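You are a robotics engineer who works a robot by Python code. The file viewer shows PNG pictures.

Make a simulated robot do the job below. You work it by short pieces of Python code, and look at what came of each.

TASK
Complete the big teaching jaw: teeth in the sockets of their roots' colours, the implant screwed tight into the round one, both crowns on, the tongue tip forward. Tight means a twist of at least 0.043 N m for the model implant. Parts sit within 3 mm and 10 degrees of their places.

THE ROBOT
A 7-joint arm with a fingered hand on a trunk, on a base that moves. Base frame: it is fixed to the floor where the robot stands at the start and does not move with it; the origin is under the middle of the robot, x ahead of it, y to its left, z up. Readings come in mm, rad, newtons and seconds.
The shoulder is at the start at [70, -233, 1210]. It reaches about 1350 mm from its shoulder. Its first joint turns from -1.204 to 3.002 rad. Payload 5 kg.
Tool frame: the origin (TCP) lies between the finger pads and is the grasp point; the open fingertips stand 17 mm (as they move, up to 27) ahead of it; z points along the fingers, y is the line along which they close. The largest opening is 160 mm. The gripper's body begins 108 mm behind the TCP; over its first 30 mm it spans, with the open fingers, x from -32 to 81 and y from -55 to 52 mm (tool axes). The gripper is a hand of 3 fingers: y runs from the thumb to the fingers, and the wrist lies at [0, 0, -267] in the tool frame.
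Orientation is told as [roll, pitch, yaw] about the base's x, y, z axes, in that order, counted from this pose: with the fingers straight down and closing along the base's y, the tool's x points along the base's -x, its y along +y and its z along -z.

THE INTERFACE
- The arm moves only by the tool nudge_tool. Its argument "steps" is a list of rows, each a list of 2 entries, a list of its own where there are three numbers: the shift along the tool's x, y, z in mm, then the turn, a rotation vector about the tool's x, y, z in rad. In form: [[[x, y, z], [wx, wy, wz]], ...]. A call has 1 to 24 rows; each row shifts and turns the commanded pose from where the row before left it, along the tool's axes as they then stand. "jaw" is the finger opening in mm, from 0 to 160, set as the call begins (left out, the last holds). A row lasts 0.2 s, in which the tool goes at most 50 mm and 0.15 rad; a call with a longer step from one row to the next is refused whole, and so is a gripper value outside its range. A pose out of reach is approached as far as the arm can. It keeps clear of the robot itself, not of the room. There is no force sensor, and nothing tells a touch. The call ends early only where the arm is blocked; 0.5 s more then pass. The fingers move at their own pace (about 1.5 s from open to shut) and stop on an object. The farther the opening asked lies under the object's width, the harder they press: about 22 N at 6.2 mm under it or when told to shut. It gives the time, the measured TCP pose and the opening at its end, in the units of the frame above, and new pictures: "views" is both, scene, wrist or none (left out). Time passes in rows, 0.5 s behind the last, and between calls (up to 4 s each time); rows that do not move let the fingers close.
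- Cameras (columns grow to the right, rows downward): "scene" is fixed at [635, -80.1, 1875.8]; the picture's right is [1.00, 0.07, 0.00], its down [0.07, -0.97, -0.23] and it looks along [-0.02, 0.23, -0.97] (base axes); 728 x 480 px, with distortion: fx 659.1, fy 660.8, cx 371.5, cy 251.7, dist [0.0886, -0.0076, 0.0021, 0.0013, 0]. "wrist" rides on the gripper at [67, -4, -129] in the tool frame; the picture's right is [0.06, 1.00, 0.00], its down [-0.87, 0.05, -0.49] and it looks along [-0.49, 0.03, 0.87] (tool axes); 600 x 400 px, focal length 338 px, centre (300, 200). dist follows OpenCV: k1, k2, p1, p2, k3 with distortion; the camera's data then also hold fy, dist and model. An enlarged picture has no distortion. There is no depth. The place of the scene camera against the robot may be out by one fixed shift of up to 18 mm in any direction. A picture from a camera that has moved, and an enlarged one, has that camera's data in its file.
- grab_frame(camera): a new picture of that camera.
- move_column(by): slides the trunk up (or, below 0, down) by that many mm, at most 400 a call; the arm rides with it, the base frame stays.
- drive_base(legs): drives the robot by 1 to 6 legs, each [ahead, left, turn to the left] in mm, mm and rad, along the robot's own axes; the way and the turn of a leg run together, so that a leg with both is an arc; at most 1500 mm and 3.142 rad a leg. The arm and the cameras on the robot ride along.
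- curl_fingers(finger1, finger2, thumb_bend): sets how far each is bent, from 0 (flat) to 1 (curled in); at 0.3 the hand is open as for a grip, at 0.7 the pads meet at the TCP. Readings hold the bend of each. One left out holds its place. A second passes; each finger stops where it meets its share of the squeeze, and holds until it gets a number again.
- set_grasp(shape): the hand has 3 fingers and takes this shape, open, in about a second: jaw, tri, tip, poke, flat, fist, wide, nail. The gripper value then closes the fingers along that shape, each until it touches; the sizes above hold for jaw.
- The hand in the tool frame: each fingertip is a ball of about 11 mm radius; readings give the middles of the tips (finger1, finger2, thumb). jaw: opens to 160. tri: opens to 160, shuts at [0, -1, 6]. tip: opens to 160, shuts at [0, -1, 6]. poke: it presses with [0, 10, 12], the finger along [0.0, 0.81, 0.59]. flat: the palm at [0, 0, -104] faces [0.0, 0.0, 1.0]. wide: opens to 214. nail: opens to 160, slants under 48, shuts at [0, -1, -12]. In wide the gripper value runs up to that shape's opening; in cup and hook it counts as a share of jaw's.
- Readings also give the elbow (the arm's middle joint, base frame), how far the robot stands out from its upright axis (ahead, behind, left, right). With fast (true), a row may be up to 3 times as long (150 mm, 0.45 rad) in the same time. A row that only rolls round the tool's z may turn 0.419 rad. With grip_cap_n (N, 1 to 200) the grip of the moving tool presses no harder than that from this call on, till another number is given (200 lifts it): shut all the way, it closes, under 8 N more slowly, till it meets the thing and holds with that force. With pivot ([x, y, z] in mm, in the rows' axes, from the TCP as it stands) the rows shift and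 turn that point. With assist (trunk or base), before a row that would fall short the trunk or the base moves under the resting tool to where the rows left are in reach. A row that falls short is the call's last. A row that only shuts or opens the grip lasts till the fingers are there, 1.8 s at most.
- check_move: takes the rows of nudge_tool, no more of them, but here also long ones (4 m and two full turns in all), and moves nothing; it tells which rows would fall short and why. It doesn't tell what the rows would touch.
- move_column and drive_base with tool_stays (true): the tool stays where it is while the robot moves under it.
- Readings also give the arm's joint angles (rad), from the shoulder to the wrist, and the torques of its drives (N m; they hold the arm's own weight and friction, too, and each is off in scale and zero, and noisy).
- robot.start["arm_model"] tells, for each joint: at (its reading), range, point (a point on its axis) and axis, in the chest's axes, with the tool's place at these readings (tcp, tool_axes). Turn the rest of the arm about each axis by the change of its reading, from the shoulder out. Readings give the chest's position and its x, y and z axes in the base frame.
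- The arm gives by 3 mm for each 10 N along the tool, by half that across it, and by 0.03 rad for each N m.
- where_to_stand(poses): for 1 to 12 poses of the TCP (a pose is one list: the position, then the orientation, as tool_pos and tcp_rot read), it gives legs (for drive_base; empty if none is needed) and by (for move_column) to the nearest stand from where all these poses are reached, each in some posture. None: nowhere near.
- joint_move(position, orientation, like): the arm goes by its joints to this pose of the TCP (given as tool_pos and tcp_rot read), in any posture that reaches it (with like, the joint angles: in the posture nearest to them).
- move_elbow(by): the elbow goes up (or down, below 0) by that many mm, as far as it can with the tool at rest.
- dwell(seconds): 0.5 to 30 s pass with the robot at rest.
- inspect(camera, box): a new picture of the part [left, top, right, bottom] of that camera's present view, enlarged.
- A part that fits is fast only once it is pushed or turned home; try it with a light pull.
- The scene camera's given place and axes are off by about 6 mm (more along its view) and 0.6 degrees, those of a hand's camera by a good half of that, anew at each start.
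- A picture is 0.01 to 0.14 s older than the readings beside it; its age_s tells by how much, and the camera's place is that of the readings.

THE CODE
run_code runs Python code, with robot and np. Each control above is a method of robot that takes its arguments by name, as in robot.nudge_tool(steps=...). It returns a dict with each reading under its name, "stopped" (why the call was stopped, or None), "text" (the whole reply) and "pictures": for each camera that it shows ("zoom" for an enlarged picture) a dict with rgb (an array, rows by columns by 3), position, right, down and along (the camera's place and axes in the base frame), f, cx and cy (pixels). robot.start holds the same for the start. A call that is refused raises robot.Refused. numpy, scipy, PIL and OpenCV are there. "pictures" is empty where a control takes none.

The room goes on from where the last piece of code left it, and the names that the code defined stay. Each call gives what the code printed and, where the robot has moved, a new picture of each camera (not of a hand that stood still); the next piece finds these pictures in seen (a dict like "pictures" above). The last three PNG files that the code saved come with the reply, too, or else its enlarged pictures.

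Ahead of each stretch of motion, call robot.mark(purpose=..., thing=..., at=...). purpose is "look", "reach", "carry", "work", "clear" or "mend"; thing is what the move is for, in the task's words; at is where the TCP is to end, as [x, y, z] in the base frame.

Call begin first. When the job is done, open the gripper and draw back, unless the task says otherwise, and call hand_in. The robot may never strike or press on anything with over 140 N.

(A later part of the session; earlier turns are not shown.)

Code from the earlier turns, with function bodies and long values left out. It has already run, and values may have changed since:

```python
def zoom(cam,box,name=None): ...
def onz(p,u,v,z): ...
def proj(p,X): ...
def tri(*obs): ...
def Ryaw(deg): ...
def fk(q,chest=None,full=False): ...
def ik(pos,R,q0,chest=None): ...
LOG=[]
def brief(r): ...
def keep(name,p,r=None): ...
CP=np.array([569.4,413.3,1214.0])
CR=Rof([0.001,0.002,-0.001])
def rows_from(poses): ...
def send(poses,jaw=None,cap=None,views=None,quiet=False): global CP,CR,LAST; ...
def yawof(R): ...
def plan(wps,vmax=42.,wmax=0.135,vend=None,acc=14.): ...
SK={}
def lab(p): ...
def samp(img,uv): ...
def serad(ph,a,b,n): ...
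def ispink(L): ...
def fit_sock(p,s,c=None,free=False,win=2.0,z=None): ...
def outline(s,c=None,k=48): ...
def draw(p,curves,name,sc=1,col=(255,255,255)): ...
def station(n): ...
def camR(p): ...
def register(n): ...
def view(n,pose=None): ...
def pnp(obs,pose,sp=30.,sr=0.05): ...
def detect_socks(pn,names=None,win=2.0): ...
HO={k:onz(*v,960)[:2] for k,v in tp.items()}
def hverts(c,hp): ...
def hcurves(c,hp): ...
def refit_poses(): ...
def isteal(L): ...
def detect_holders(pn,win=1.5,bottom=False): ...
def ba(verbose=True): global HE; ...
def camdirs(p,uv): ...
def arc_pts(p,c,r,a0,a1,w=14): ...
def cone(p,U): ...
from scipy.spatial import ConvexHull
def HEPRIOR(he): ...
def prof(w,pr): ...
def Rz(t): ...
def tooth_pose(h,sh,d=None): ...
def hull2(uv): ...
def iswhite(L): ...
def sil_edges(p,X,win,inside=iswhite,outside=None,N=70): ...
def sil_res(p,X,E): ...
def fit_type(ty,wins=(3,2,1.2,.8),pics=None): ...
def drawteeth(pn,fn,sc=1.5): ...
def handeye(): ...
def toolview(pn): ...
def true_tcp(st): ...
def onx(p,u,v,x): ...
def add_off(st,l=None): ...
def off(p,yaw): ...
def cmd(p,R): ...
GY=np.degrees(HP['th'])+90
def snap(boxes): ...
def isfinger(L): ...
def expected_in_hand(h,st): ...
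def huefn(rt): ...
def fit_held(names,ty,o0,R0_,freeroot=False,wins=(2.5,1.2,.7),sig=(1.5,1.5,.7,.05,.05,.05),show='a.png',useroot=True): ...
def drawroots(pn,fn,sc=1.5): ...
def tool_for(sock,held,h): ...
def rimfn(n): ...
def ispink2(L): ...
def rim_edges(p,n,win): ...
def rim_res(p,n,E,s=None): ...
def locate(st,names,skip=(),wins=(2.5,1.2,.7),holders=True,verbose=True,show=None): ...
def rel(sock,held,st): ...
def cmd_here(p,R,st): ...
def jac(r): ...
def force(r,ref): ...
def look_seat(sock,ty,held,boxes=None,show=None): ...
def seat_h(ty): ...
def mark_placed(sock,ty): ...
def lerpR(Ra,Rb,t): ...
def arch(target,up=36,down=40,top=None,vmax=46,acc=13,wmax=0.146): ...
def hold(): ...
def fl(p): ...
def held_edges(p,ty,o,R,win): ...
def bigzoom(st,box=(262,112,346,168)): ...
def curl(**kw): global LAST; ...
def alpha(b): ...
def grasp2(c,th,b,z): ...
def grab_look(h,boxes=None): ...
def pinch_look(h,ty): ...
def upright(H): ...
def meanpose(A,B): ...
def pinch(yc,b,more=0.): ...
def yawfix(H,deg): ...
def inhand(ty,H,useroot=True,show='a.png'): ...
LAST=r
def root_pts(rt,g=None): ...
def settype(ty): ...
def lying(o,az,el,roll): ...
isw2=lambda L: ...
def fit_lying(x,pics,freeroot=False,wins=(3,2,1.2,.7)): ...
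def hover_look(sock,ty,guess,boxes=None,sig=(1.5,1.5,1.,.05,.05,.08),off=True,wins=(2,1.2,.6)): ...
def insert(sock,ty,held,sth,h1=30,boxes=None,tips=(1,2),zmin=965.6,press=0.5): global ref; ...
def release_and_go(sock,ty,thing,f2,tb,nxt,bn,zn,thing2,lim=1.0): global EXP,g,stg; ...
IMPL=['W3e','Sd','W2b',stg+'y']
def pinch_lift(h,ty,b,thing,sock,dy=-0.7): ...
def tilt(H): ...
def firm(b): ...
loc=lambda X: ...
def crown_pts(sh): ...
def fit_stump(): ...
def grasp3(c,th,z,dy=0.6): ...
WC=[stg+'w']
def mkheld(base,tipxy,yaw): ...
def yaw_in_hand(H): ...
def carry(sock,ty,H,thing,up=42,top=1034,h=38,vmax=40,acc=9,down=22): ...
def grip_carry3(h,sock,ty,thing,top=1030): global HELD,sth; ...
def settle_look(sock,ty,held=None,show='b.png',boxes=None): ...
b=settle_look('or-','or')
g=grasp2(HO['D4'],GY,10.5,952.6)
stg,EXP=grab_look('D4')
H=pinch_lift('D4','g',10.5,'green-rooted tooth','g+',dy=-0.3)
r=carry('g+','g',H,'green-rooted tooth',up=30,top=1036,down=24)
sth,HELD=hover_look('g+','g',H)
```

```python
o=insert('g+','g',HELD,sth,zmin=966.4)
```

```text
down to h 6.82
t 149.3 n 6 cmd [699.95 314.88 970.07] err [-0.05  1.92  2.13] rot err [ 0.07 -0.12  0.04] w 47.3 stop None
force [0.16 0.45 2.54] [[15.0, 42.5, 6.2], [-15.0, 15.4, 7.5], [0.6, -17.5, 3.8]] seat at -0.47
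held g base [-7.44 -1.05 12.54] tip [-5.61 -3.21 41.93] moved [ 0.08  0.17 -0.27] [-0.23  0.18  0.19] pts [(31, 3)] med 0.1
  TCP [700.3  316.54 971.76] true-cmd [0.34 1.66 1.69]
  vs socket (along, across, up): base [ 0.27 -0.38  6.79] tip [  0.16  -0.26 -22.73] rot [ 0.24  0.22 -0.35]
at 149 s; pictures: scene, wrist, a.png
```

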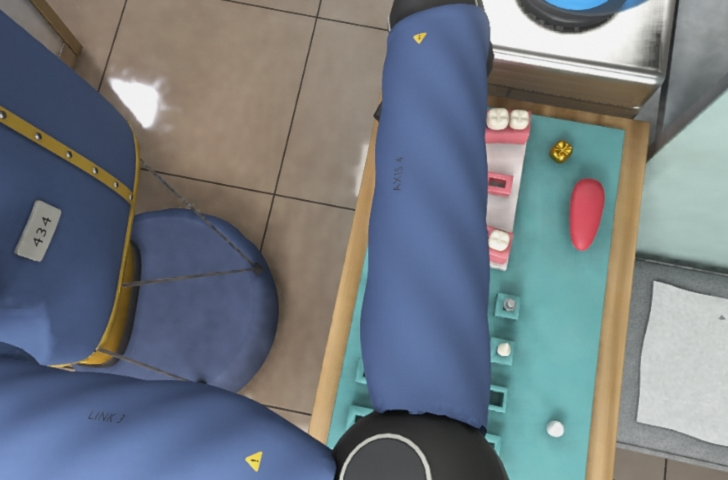

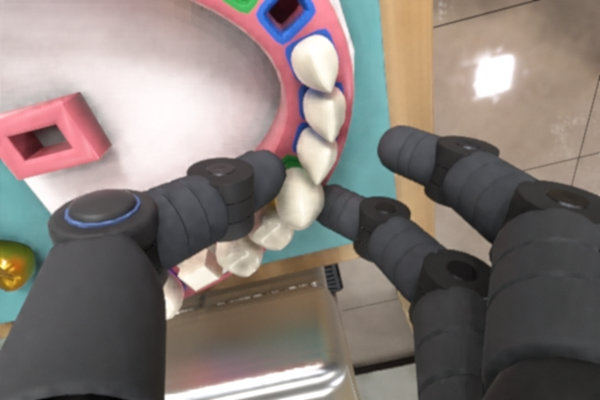

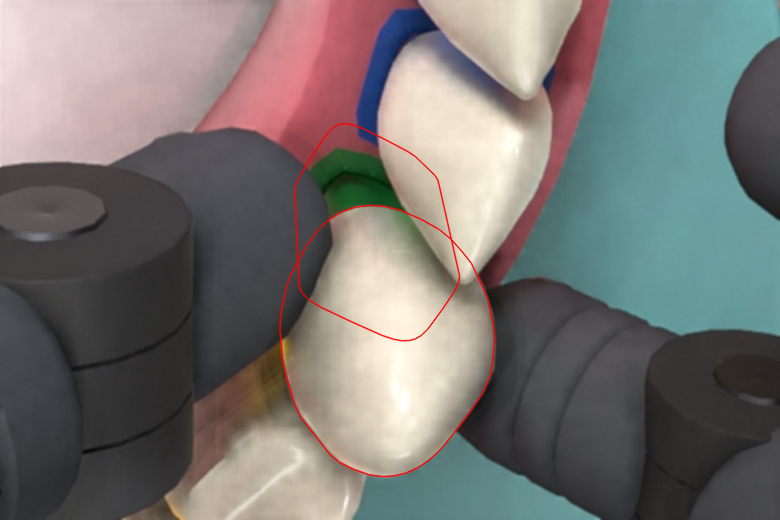

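```python
print(IMPL)
def ring(r,z,k=32): a=np.linspace(0,2*np.pi,k,endpoint=False); return np.c_[r*np.cos(a),r*np.sin(a),np.full(k,z)]
IM=dict(rc=8.4,c0=0.,c1=2.,ra=5.4,H=17.,rs=5.5,L=30.)
def imp_parts(m): return [np.r_[ring(m['rc'],m['c0']),ring(m['rc'],m['c1'])],np.r_[ring(m['ra'],m['c1']),ring(m['ra'],m['H']-1.),ring(m['ra']-1.,m['H'])]]
# top centre and collar from clicks
vi=view('W61v'); vj=view('W68y'); vk=view('W3e'); vs=view('Sd')
X,e=tri((vi,258,313),(vj,364,259),(vk,106,275),(vs,671,188)); print('top',X-np.r_[HO['A4'],0],e)
X,e=tri((vi,262,204),(vj,315,238),(vk,129,220),(vs,663,196)); print('collar',X-np.r_[HO['A4'],0],e)
for v,w in((vi,167),(vi,117),(vi,110)): print(w/v['f']*((np.r_[HO['A4'],943]-v['position'])@v['along']))
IM['H']=16.5
o=np.r_[HO['A4'],938.5]
def dimp(pn,o,R,fn,v=None):
    p=v or view(pn); cv=[]
    for X in imp_parts(IM)+[np.r_[ring(IM['rs'],0),ring(IM['rs'],-10)]]:
        X=X@R.T+o; k=ConvexHull(proj(p,X)).vertices; cv.append(X[np.r_[k,k[0]]])
    draw(p,cv,fn,1.2,col=(255,0,0))
dimp('W61v',o,np.eye(3),'a.png'); dimp('W49y',o,np.eye(3),'b.png'); dimp('W68y',o,np.eye(3),'c.png')
```

```text
['W3e', 'Sd', 'W2b', 'W49y', 'W61v', 'W68y']
top [ -0.02   0.06 952.74] [0.1, 0.4, 0.4, 0.3]
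collar [  0.03  -0.26 940.71] [0.2, 0.3, 0.1, 0.2]
17.664897398349304
12.376005961717773
11.63556116058936
at 149 s; pictures: a.png, b.png, c.png
```

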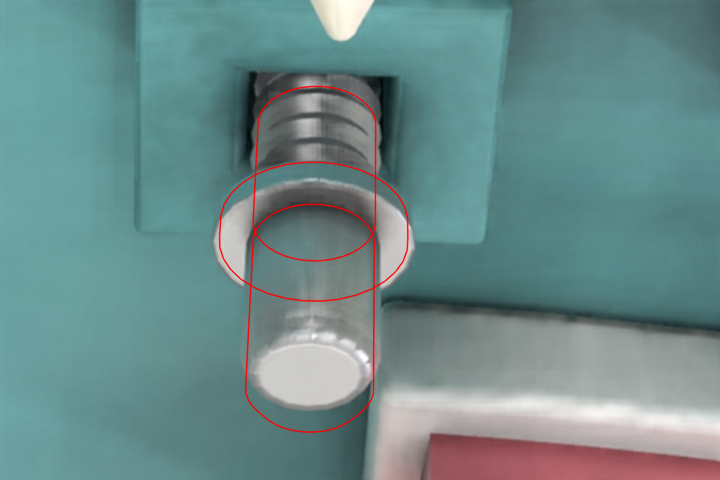

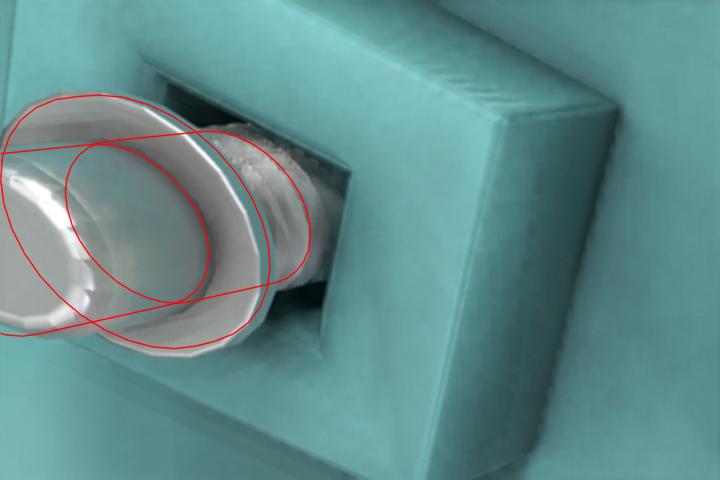

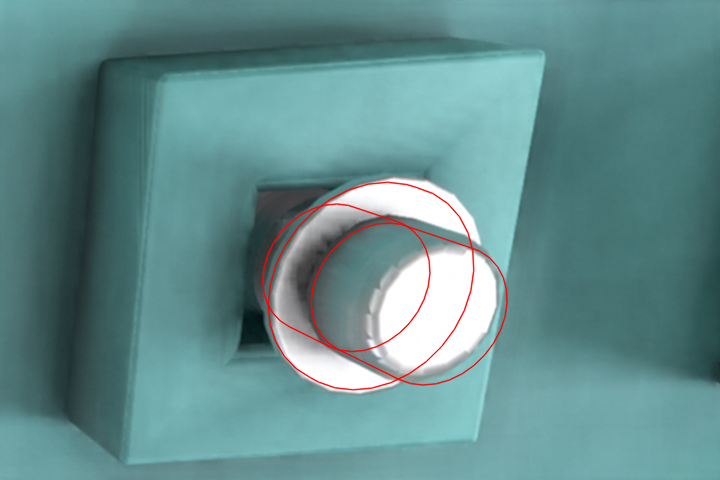

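```python
IM.update(rc=9.,c0=0.,c1=2.,ra=6.,H=14.,rs=6.)
robot.mark(purpose='clear',thing='green-rooted tooth',at=fl(CP))
r=curl(finger2=0.625,thumb_bend=0.635); b=settle_look('g+','g'); assert b[0][2]<1; mark_placed('g+','g')
aI=alpha(9.); YI=248.
Rg=Ryaw(YI); gI=(np.r_[HO['A4'],945.6]-Rg@[-7.6,-0.5,0],Rg)
robot.mark(purpose='reach',thing='implant',at=fl(gI[0]))
a=cmd(*gI); y0=yawof(CR)
ps=plan([(CP+[0,0,34],CR),([740,250,1022],Ryaw(y0+55)),([810,120,1016],Ryaw(y0+135)),(a[0]+[0,0,44],a[1])],vmax=46,acc=22,wmax=0.148)
print(len(ps)); 
print(robot.check_move(steps=rows_from(ps[:24]))['text'])
```

```text
t 150.2 bend [0.54, 0.62, 0.63] tips [[15.0, 42.5, 6.2], [-14.5, 25.8, 6.4], [-0.2, -25.6, 5.5]] w 55.5 None
held g base [-7.38 -1.21 18.69] tip [-5.72 -3.49 48.08] moved [-0.27 -0.08 -0.23] [-0.02 -0.25 -0.1 ] pts [(63, 5)] med 0.22
settled; seat at -0.47
  vs socket (along, across, up): base [ 0.32  0.05 -0.22] tip [  0.44   0.12 -29.75] rot [ 0.13 -0.23  0.08]
25
every row is in reach
fingertips at the last pose, as now bent (base frame): [[880.0, 86.0, 984.0], [853.0, 65.0, 984.0], [811.0, 101.0, 985.0]]
at 150 s; pictures: scene, wrist, b.png
```

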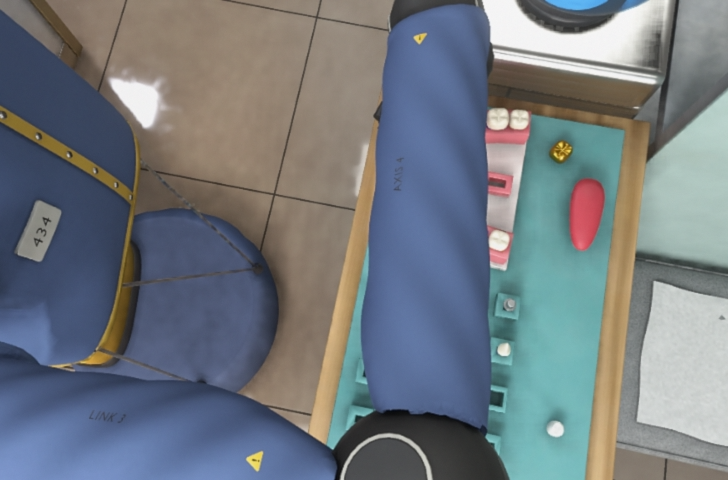

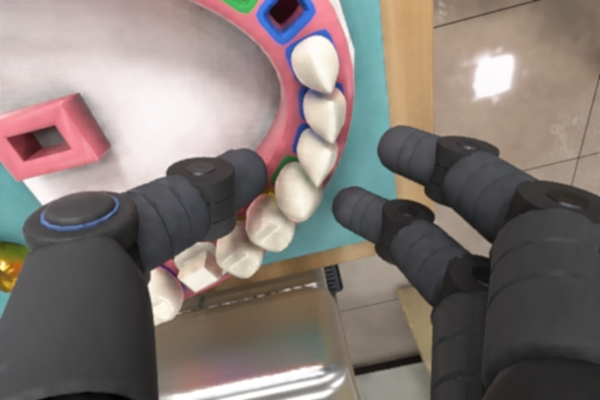

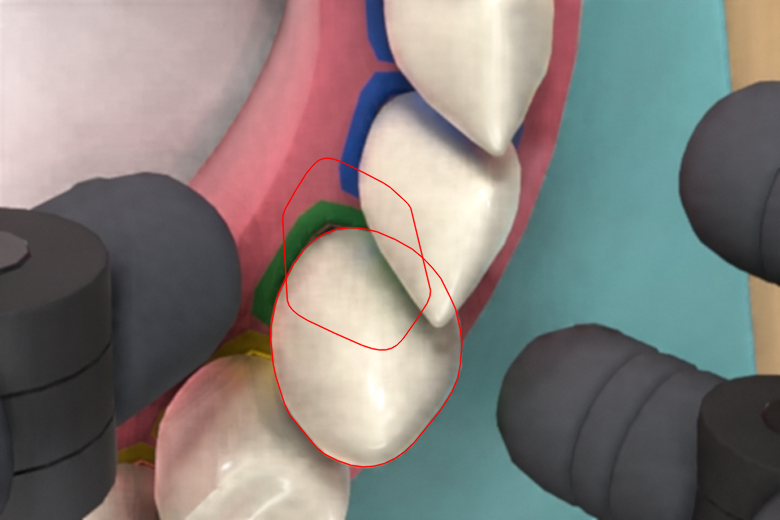

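```python
ps=plan([(CP+[0,0,34],CR),([740,250,1022],Ryaw(y0+52)),([810,120,1016],Ryaw(y0+128)),(a[0]+[0,0,46],Rz(np.radians(-10))@a[1])],vmax=46,acc=22,wmax=0.148)
r=send(ps); print(r['joint angles'])
st,nm=snap([[215,60,385,200],[130,200,440,400],[0,0,300,200],[250,0,600,130]])
p,R=locate(st,nm); 
a=cmd_here(*gI,st); a=(a[0]+[0,0,(p-CP)[2]-1.9],a[1])
r=send(plan([(a[0]+[0,0,22],a[1]),a],vmax=18,acc=6),jaw=29); print(r['fingertips'],r['joint angles'])
st,nm=snap([[235,115,365,225],[130,215,440,400],[0,0,300,200],[250,0,600,130]])
p,R=locate(st,nm); add_off(st); EI=(R.T@(np.r_[HO['A4'],938.7]-p),R.T); print('implant in hand',EI[0])
dimp(nm[0],np.r_[HO['A4'],938.7],np.eye(3),'a.png')
```

```text
t 155.2 n 23 cmd [836.48  88.24 989.85] err [-0.98  2.76  0.35] rot err [ 0.14  0.04 -0.14] w 55.0 stop None
[2.264, 0.318, -2.276, 1.847, -0.96, 0.508, -2.702]
W77 rims [('pu1', 40), ('pu2', 45)] hold 160 teeth 4 med 0.31 vs reading [ 1.57 -0.37  0.94] [ 0.05  0.15 -0.08] 
   TCP [836.83  88.91 990.53] [  -0.22    0.08 -122.13] true-cmd [0.35 0.67 0.67] [ 0.24  0.16 -0.29]
t 156.7 n 6 cmd [836.25  88.51 943.7 ] err [-0.25  0.29 -0.5 ] rot err [ 0.12 -0.16 -0.25] w 29.2 stop None
[[14.4, 24.9, 8.1], [-14.5, 25.4, 6.2], [-0.2, -25.6, 5.5]] [2.218, 0.3, -2.309, 1.859, -0.915, 0.443, -2.855]
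W78 rims [('pu2', 17)] hold 102 teeth 2 med 0.38 vs reading [ 1.23 -0.55  0.48] [ 0.04  0.12 -0.06] 
   TCP [836.31  89.5  944.23] [   0.23   -0.03 -111.98] true-cmd [0.06 0.99 0.53] [ 0.13 -0.05 -0.27]
implant in hand [-7.79 -0.13  5.53]
at 157 s; pictures: scene, wrist, a.png
```

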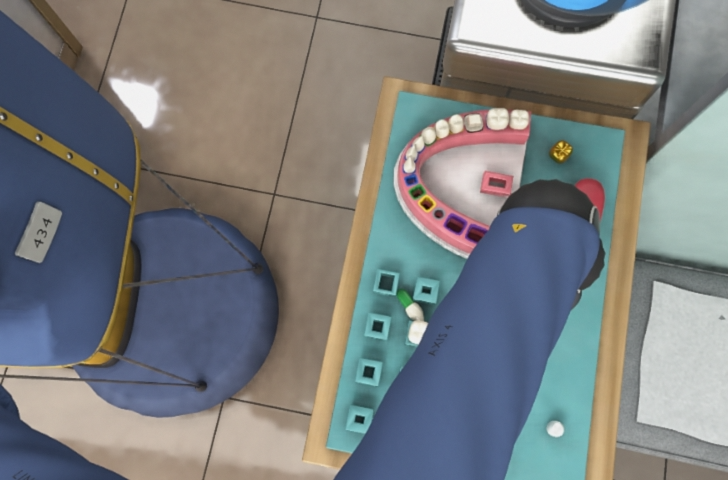

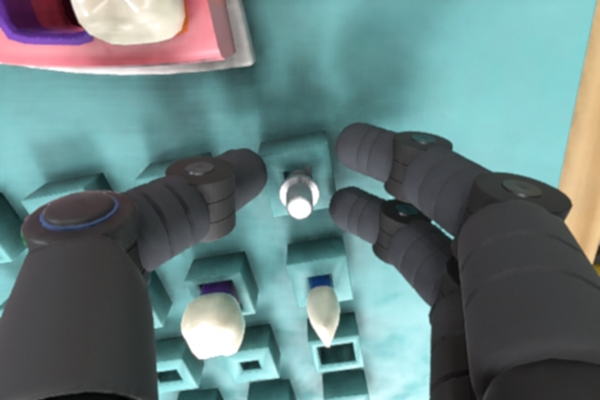

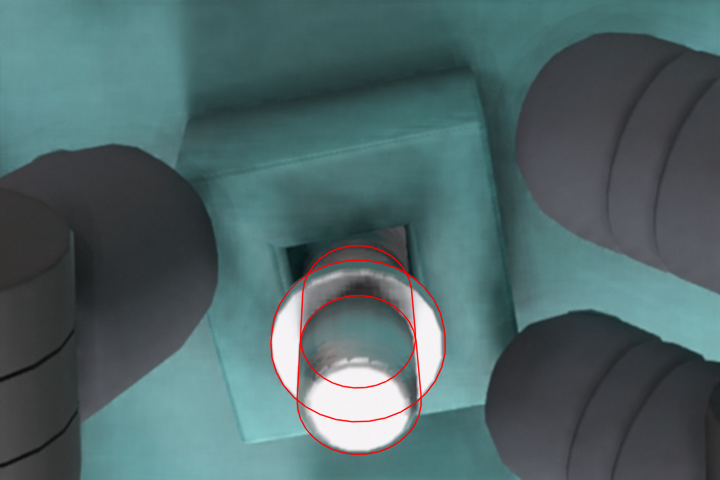

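```python
r=send([(CP+[0,0,1.4],CR)])
r=pinch(EI[0][1]-0.3,9.,more=8); firm(9.)
st,nm=snap([[255,140,345,230]]); dimp(nm[0],EI[0]+[0,0,1.4],np.diag([-1.,1,-1]),'b.png',toolview(nm[0]))
robot.mark(purpose='carry',thing='implant',at=fl(SK['rnd']['c']+[0,0,20]))
r=send(plan([(CP+[0,0,15],CR)],vmax=10,acc=5)); print(r['fingertips']); firm(9.)
st,nm=snap([[255,140,345,230]]); dimp(nm[0],EI[0]+[0,0,1.4],np.diag([-1.,1,-1]),'a.png',toolview(nm[0]))
```

```text
t 157.2 n 1 cmd [836.25  88.51 945.1 ] err [-0.75  1.19  0.7 ] rot err [ 0.16 -0.06 -0.02] w 29.2 stop None
t 158.4 bend [0.63, 0.64, 0.67] tips [[14.4, 24.9, 8.1], [-15.4, 23.1, 7.5], [0.4, -18.0, 4.8]] w 29.7 None
tip distance 44.1 over width 26.1
t 159.7 n 4 cmd [836.25  88.51 960.1 ] err [-0.25  0.99  0.7 ] rot err [ 0.23 -0.02 -0.08] w 33.8 stop None
[[14.4, 24.9, 8.1], [-15.6, 8.5, 3.5], [-0.2, -22.1, 7.3]]
tip distance 34.5 over width 16.5
at 160 s; pictures: scene, wrist, b.png, a.png
```

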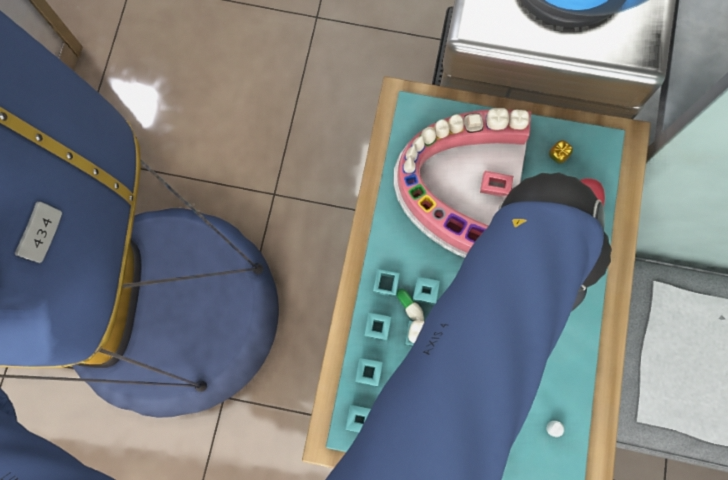

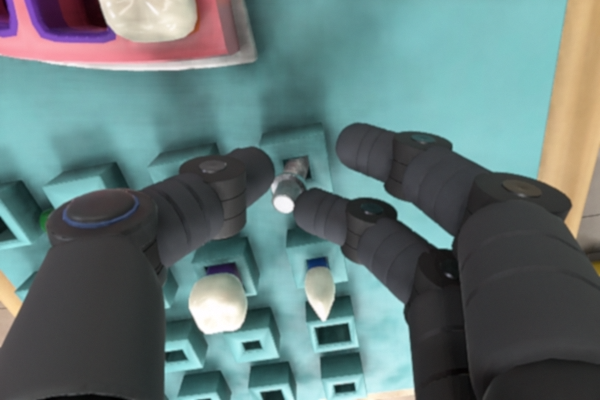

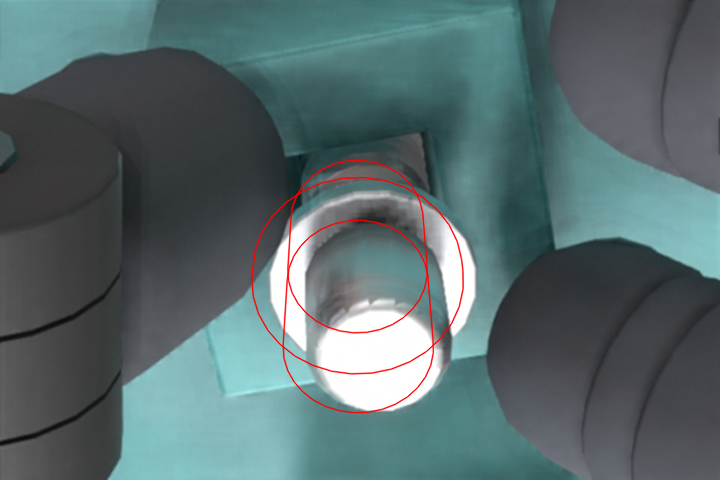

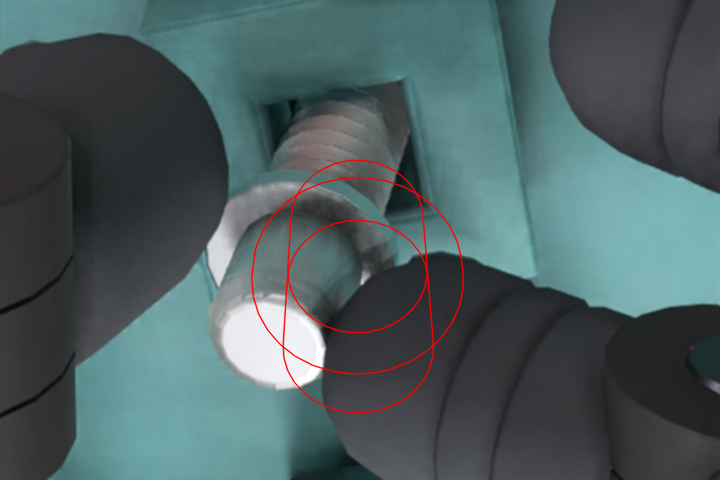

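```python
robot.mark(purpose='mend',thing='implant',at=fl(np.r_[CP[:2],954.8]))
r=send(plan([(CP+[0,0,-6],CR)],vmax=4,acc=3)); print(r['fingertips'],force(r,LOG[-2]['r']))
r=curl(finger2=0.645,thumb_bend=0.645)
st,nm=snap([[235,115,365,225],[130,215,440,400],[0,0,300,200],[250,0,600,130]])
p,R=locate(st,nm); EI=(R.T@(np.r_[HO['A4'],938.7]-p),R.T); print('implant in hand',EI[0])
dimp(nm[0],np.r_[HO['A4'],938.7],np.eye(3),'a.png')
```

```text
t 160.5 n 3 cmd [836.25  88.51 954.1 ] err [0.75 1.29 3.8 ] rot err [ 0.06 -0.14 -0.02] w 28.5 stop None
[[14.4, 24.9, 8.1], [-14.3, 5.5, 0.8], [0.2, -16.0, 4.0]] [ 3.09 -0.42  7.22]
t 161.6 bend [0.63, 0.64, 0.64] tips [[14.4, 24.9, 8.1], [-15.4, 23.3, 6.6], [0.5, -24.4, 4.7]] w 36.1 None
W81 rims [('pu2', 22)] hold 131 teeth 2 med 0.37 vs reading [ 1.39 -0.97  0.54] [ 0.04  0.08 -0.04] 
   TCP [836.43  89.07 954.9 ] [   0.21    0.05 -112.02] true-cmd [0.18 0.56 0.8 ] [ 0.21 -0.06 -0.31]
implant in hand [-7.45 -0.44 16.19]
at 162 s; pictures: scene, wrist, a.png
```

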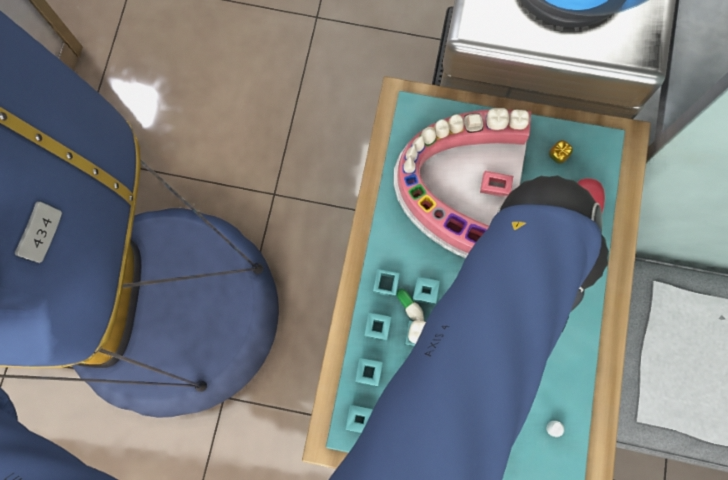

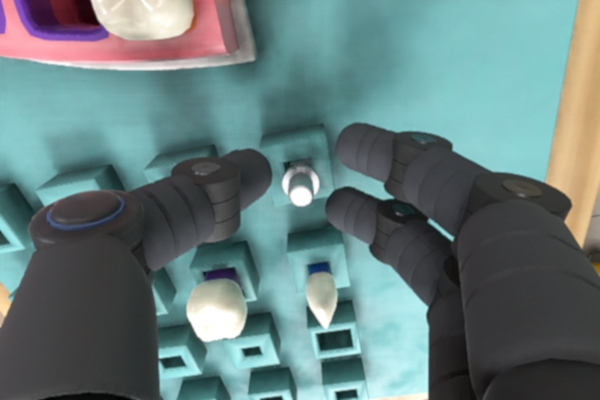

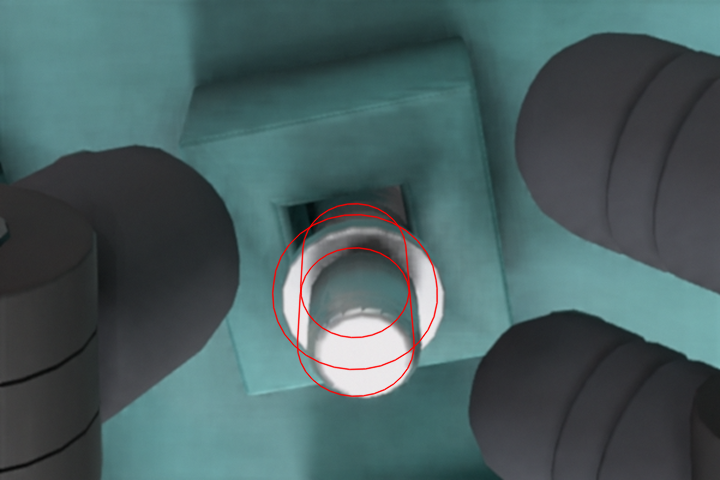

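```python
r=pinch(0.3,6.,more=4); firm(6.)
HI=(np.array([-7.8,0.45,16.2]),np.diag([-1.,1,-1]))
def impview(fn='a.png',H=None):
    st,nm=snap([[255,140,345,220]]); H=H or HI; dimp(nm[0],H[0],H[1],fn,toolview(nm[0])); return nm[0]
pn=impview()
```

```text
t 162.8 bend [0.63, 0.7, 0.7] tips [[14.4, 24.9, 8.1], [-15.4, 10.9, 5.3], [-0.6, -12.7, 6.2]] w 25.7 None
tip distance 27.9 over width 15.9
at 163 s; pictures: scene, wrist, a.png
```

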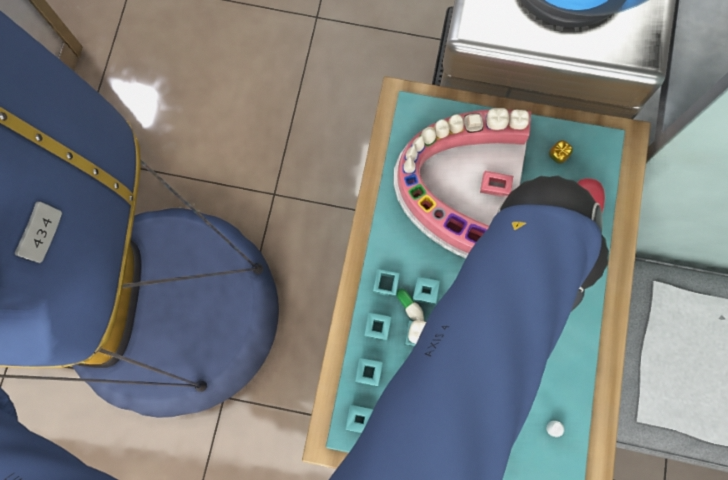

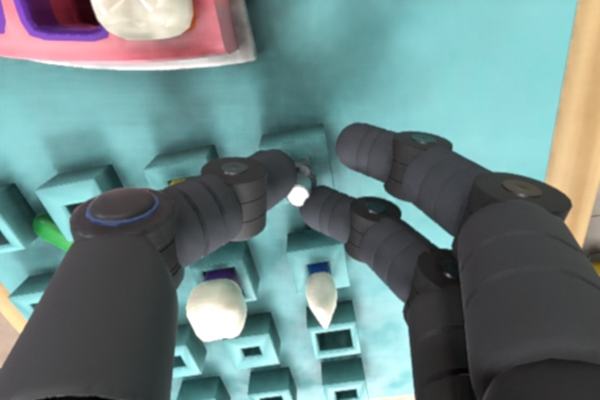

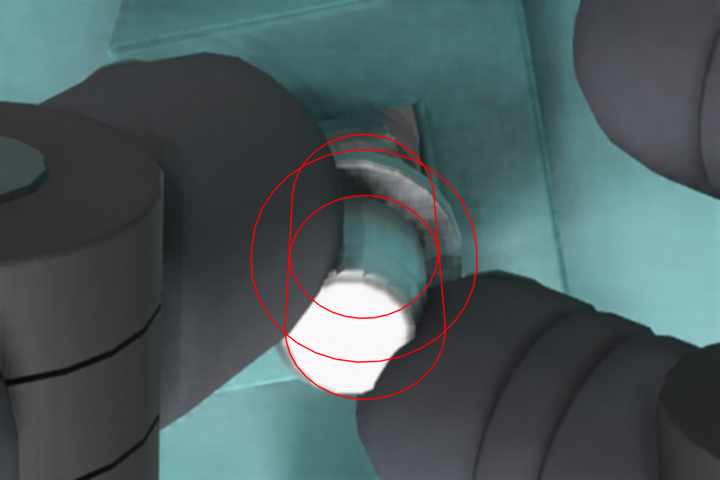

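```python
robot.mark(purpose='carry',thing='implant',at=fl(SK['rnd']['c']+[0,0,26]))
r=send(plan([(CP+[0,0,15],CR)],vmax=8,acc=4)); print(r['fingertips']); firm(6.)
pn=impview()
```

```text
t 164.1 n 4 cmd [836.25  88.51 969.1 ] err [-0.15  0.09 -0.3 ] rot err [ 0.12 -0.16 -0.19] w 25.3 stop None
[[14.4, 24.9, 8.1], [-15.4, 10.9, 5.3], [-1.2, -12.7, 5.0]]
tip distance 27.5 over width 15.5
at 164 s; pictures: scene, wrist, a.png
```

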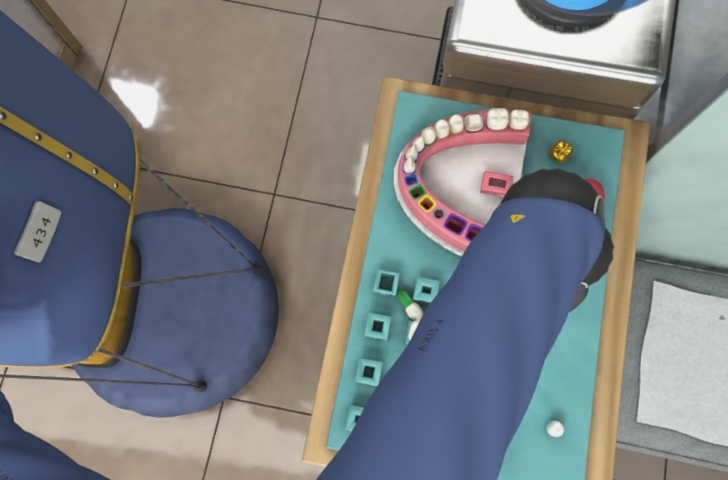

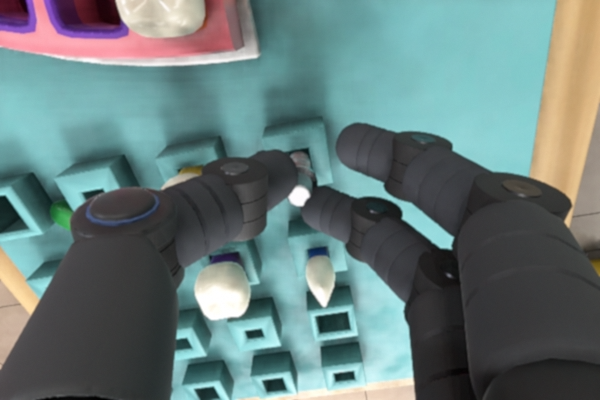

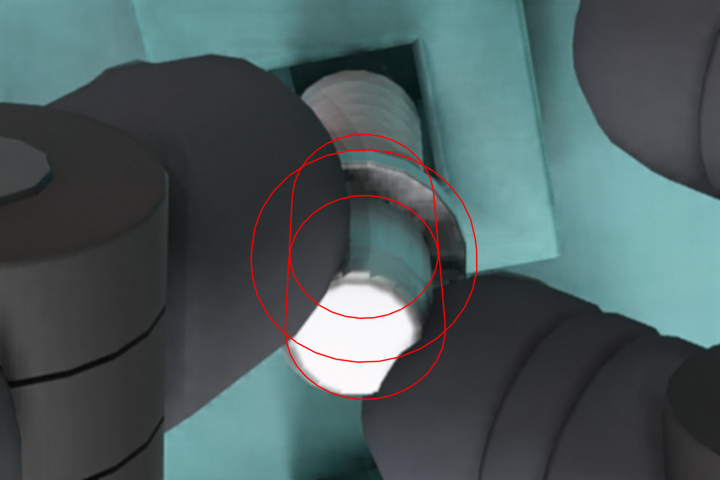

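```python
tv=toolview(pn)
top=onz(tv,353/1.2,336/1.2,2.4); print('top',top)
for L in(20,22,24,26,28,30): print(L,onz(tv,361/1.2,128/1.2,16.4+L).round(2),'radius',(50/tv['f']*((onz(tv,361/1.2,128/1.2,16.4+L)-tv['position'])@tv['along'])).round(2))
def imp_held(top,tip):
    z=(top-tip)/np.linalg.norm(top-tip); y=np.array([0,1.,0]); y-=z*(y@z); y/=np.linalg.norm(y); return top-z*IM['H'],np.c_[np.cross(y,z),y,z]
HI=imp_held(top,onz(tv,361/1.2,128/1.2,16.4+23)); print(HI[0],tilt(HI))
def dimp(pn,o,R,fn,v=None):
    p=v or view(pn); cv=[]
    for X in imp_parts(IM)+[np.r_[ring(IM['rs'],0),ring(5.5,-23)]]:
        X=X@R.T+o; k=ConvexHull(proj(p,X)).vertices; cv.append(X[np.r_[k,k[0]]])
    draw(p,cv,fn,1.2,col=(255,0,0))
dimp(pn,*HI,'a.png',tv)
```

```text
top [-7.88 -0.47  2.4 ]
20 [-5.58  0.2  36.4 ] radius 5.31
22 [-6.43  0.27 38.4 ] radius 5.38
24 [-7.28  0.33 40.4 ] radius 5.44
26 [-8.13  0.4  42.4 ] radius 5.5
28 [-8.98  0.46 44.4 ] radius 5.57
30 [-9.83  0.52 46.4 ] radius 5.63
[-7.49 -0.18 16.39] 1.977765806378264
at 164 s; pictures: a.png
```

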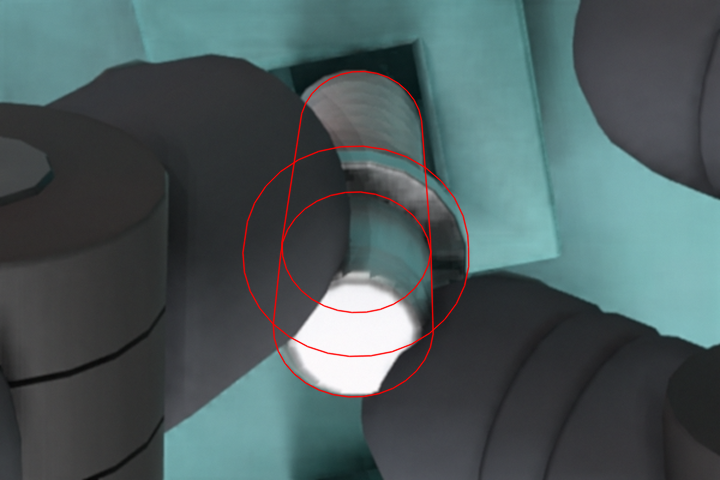

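```python
HI=imp_held(top,onz(tv,361/1.2,128/1.2,16.4+25.5))
def imp_tool(H,yaw,h):
    """true tool pose with the implant upright on the socket's axis, its collar h over the rim"""
    R=Rz(np.radians(yaw))@H[1].T; return SK['rnd']['c']+[0,0,h]-R@H[0],R
r=send(arch(cmd(*imp_tool(HI,250,38)),up=28,down=10,top=1026,vmax=32,acc=8)); print(r['fingertips'],r['joint angles'])
def imp_look(fn='a.png'):
    st,nm=snap([[170,0,430,175],[255,130,345,220],[150,200,450,400],[0,0,250,170],[380,0,600,170]])
    p,R=locate(st,[nm[0]]+nm[2:],holders=True,show='b.png'); dimp(nm[1],*HI,fn,toolview(nm[1]))
    o=p+R@HI[0]; t=o+R@HI[1]@[0,0,-28]; print('collar vs socket',o-SK['rnd']['c'],'tip',t-SK['rnd']['c']); return st
sth=imp_look()
```

```text
t 166.6 n 11 cmd [ 728.08  213.71 1005.7 ] err [1.02 0.19 1.6 ] rot err [-0.09 -0.04 -0.21] w 25.3 stop None
[[14.4, 24.9, 8.1], [-15.4, 10.9, 5.3], [-1.2, -12.7, 5.0]] [2.286, 0.192, -2.119, 1.976, -0.934, 0.511, -2.611]
W84 rims [('b4', 57), ('g-', 55), ('y-', 44), ('rnd', 37), ('pu1', 16), ('b4', 57), ('g-', 56), ('y-', 19)] hold 102 teeth 4 med 0.17 vs reading [ 1.84 -0.91  0.73] [ 0.05  0.17 -0.06] 
   TCP [ 729.26  214.06 1007.51] [  -1.26   -0.03 -110.19] true-cmd [1.17 0.34 1.81] [-0.03  0.06 -0.34]
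collar vs socket [ 0.66 -0.68 38.27] tip [ 0.63 -0.72 10.27]
at 167 s; pictures: scene, wrist, b.png, a.png
```

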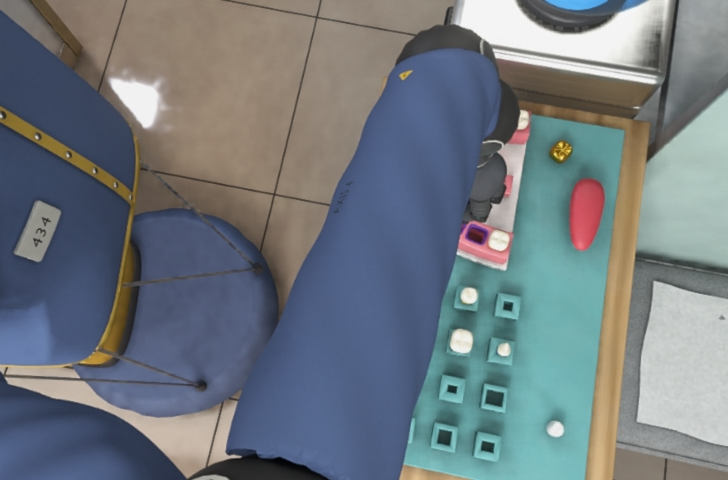

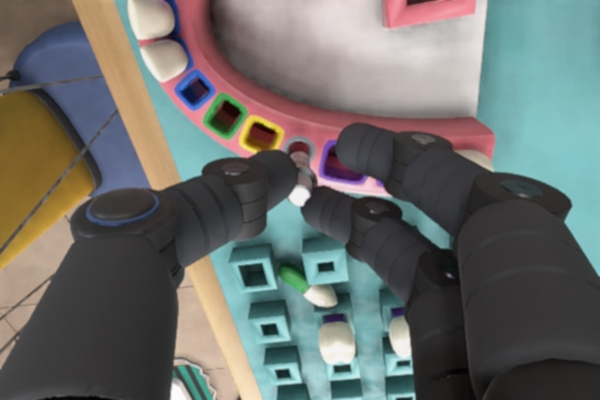

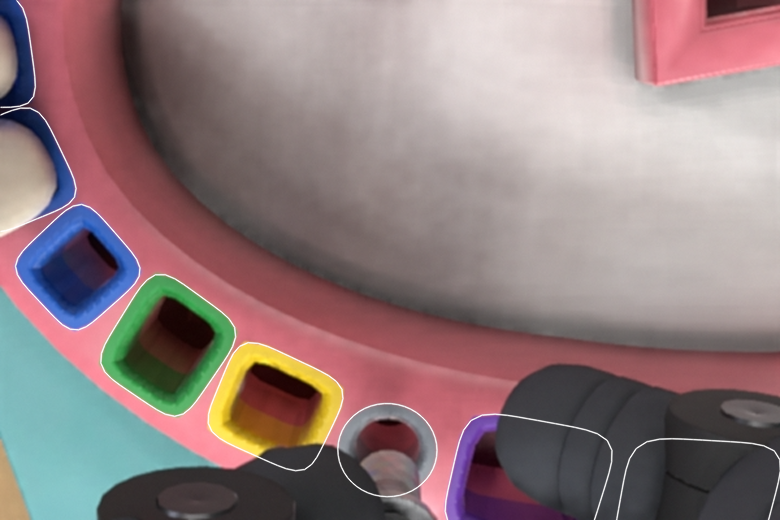

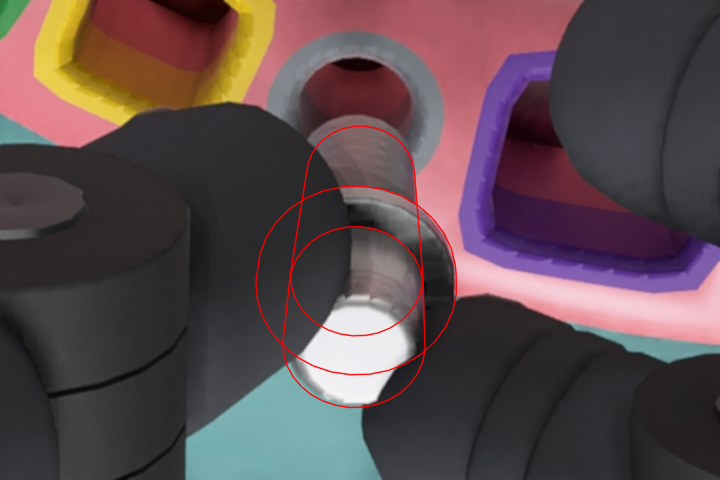

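```python
ref=LAST; YI=266.
a1=cmd_here(*imp_tool(HI,YI,32),sth); a2=cmd_here(*imp_tool(HI,YI,24.5),sth)
r=send(plan([a1,a2],vmax=8,acc=3,wmax=0.14)); print(force(r,ref),r['joint angles'],r['fingertips'])
st=imp_look()
```

```text
t 168.2 n 6 cmd [725.27 214.98 991.94] err [-0.07  1.22  0.16] rot err [-0.02  0.14 -0.3 ] w 25.3 stop None
[-0.25  0.14 -0.52] [2.286, 0.173, -2.147, 1.983, -0.897, 0.501, -2.873] [[14.4, 24.9, 8.1], [-15.4, 10.9, 5.3], [-1.2, -12.7, 5.0]]
W85 rims [('b4', 57), ('g-', 56), ('y-', 42), ('rnd', 18), ('pu1', 8), ('b4', 57), ('g-', 47), ('y-', 17)] hold 106 teeth 5 med 0.19 vs reading [ 1.98 -0.58  0.23] [ 0.15  0.18 -0.01] 
   TCP [726.1  216.31 993.68] [ -1.37   0.16 -94.14] true-cmd [0.83 1.32 1.75] [ 0.09  0.18 -0.48]
collar vs socket [-0.4   1.02 24.42] tip [-0.46  1.07 -3.57]
at 168 s; pictures: scene, wrist, b.png, a.png
```

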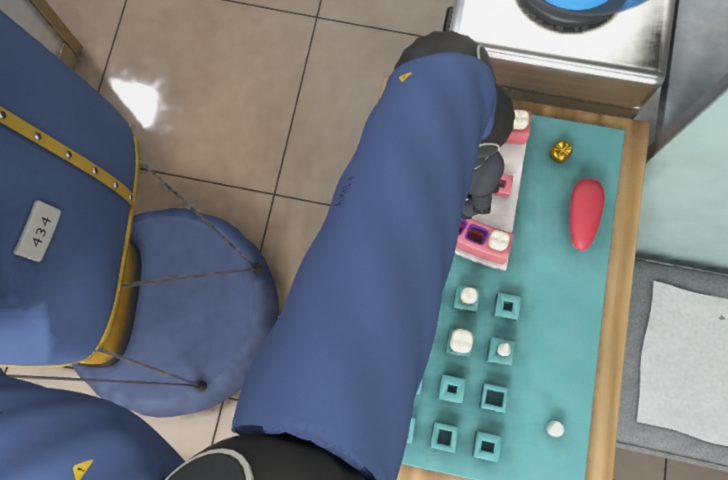

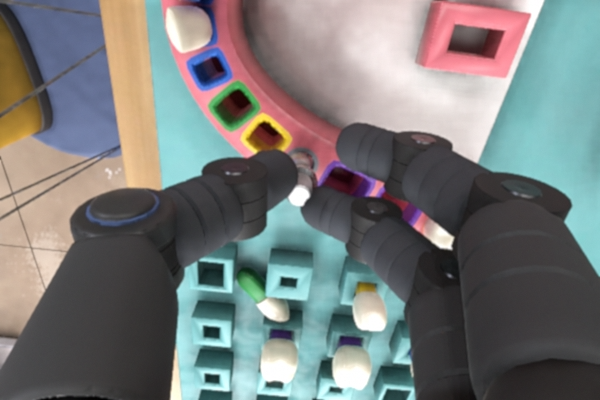

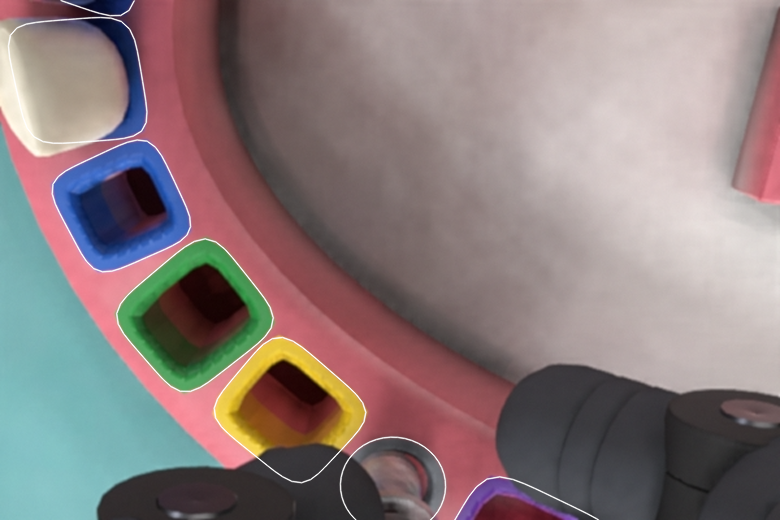

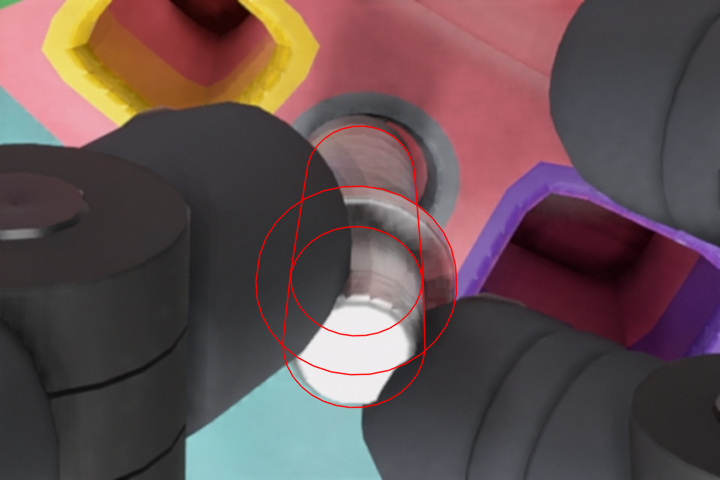

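```python
def imp_state(show=False):
    st,nm=snap([[170,0,430,175],[255,130,345,220],[150,200,450,400],[0,0,250,170],[380,0,600,170]])
    p,R=locate(st,[nm[0]]+nm[2:],holders=True,verbose=False); dimp(nm[1],*HI,'a.png',toolview(nm[1]))
    o=p+R@HI[0]-SK['rnd']['c']; print('  collar',o,'true-cmd',p-CP,'force',force(LAST,ref),'tq7',LAST['joint torques'][6],LAST['fingertips'][1:]); return st,o,(p-CP)[2]
r=send(plan([(CP+[0.35,-0.85,-6.5],CR)],vmax=4,acc=3)); st,o,dz=imp_state()
while dz<3.0 and o[2]>4:
    r=send(plan([(CP+[-0.5*o[0],-0.5*o[1],-min(5,o[2]-2.5)],CR)],vmax=4,acc=3)); st,o,dz=imp_state()
```

```text
t 169.2 n 3 cmd [725.62 214.13 985.44] err [-0.12  1.97  1.06] rot err [-0.08  0.15 -0.42] w 25.3 stop None
  collar [ 0.01 -0.61 17.05] true-cmd [0.89 0.57 0.86] force [ 0.2   0.34 -1.27] tq7 -0.46 [[-15.4, 10.9, 5.3], [-1.2, -12.7, 5.0]]
t 170.1 n 3 cmd [725.62 214.44 980.44] err [-0.12  0.06  0.86] rot err [-0.02  0.14 -0.41] w 25.3 stop None
  collar [-0.16 -0.28 13.14] true-cmd [0.72 0.58 1.96] force [-0.18  0.36 -0.22] tq7 -0.46 [[-15.4, 10.9, 5.3], [-1.2, -12.7, 5.0]]
t 171.0 n 3 cmd [725.7  214.58 975.44] err [-0.5   1.12  1.26] rot err [-0.02  0.14 -0.41] w 25.3 stop None
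  collar [-0.13  0.64  7.83] true-cmd [0.68 1.36 1.64] force [ 0.83  0.39 -1.89] tq7 -0.43 [[-15.4, 10.9, 5.3], [-1.2, -12.7, 5.0]]
t 171.8 n 3 cmd [725.76 214.26 970.44] err [-0.06  1.64  2.96] rot err [-0.02  0.14 -0.41] w 25.3 stop None
  collar [-0.02 -0.22  4.58] true-cmd [0.7  0.82 3.4 ] force [-0.15  0.26  2.04] tq7 -0.43 [[-15.4, 10.9, 5.3], [-1.2, -12.7, 5.0]]
at 172 s; pictures: scene, wrist, a.png
```

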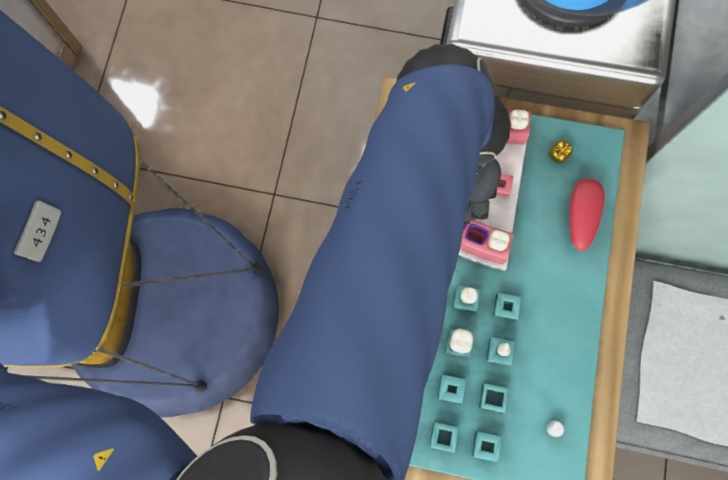

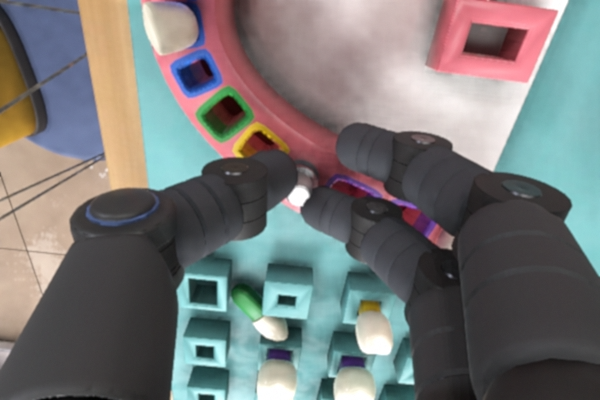

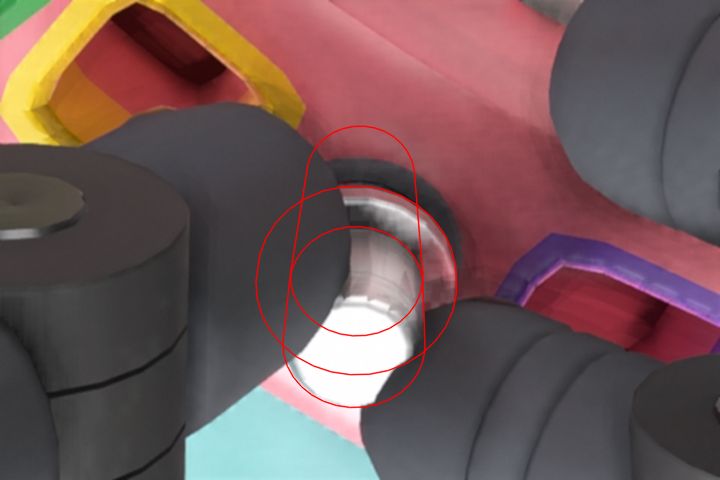

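```python
robot.mark(purpose='work',thing='implant',at=fl(imp_tool(HI,YI,0)[0]))
r=curl(finger1=0.725); st,o,dz=imp_state()
```

```text
t 172.7 bend [0.72, 0.7, 0.69] tips [[15.6, 5.9, 4.3], [-14.6, 10.0, 5.4], [-0.3, -13.2, 4.5]] w 10.1 None
  collar [ 1.09 -0.44  4.28] true-cmd [1.7  0.62 3.1 ] force [1.92 0.19 1.97] tq7 -0.48 [[-14.6, 10.0, 5.4], [-0.3, -13.2, 4.5]]
at 173 s; pictures: scene, wrist, a.png
```

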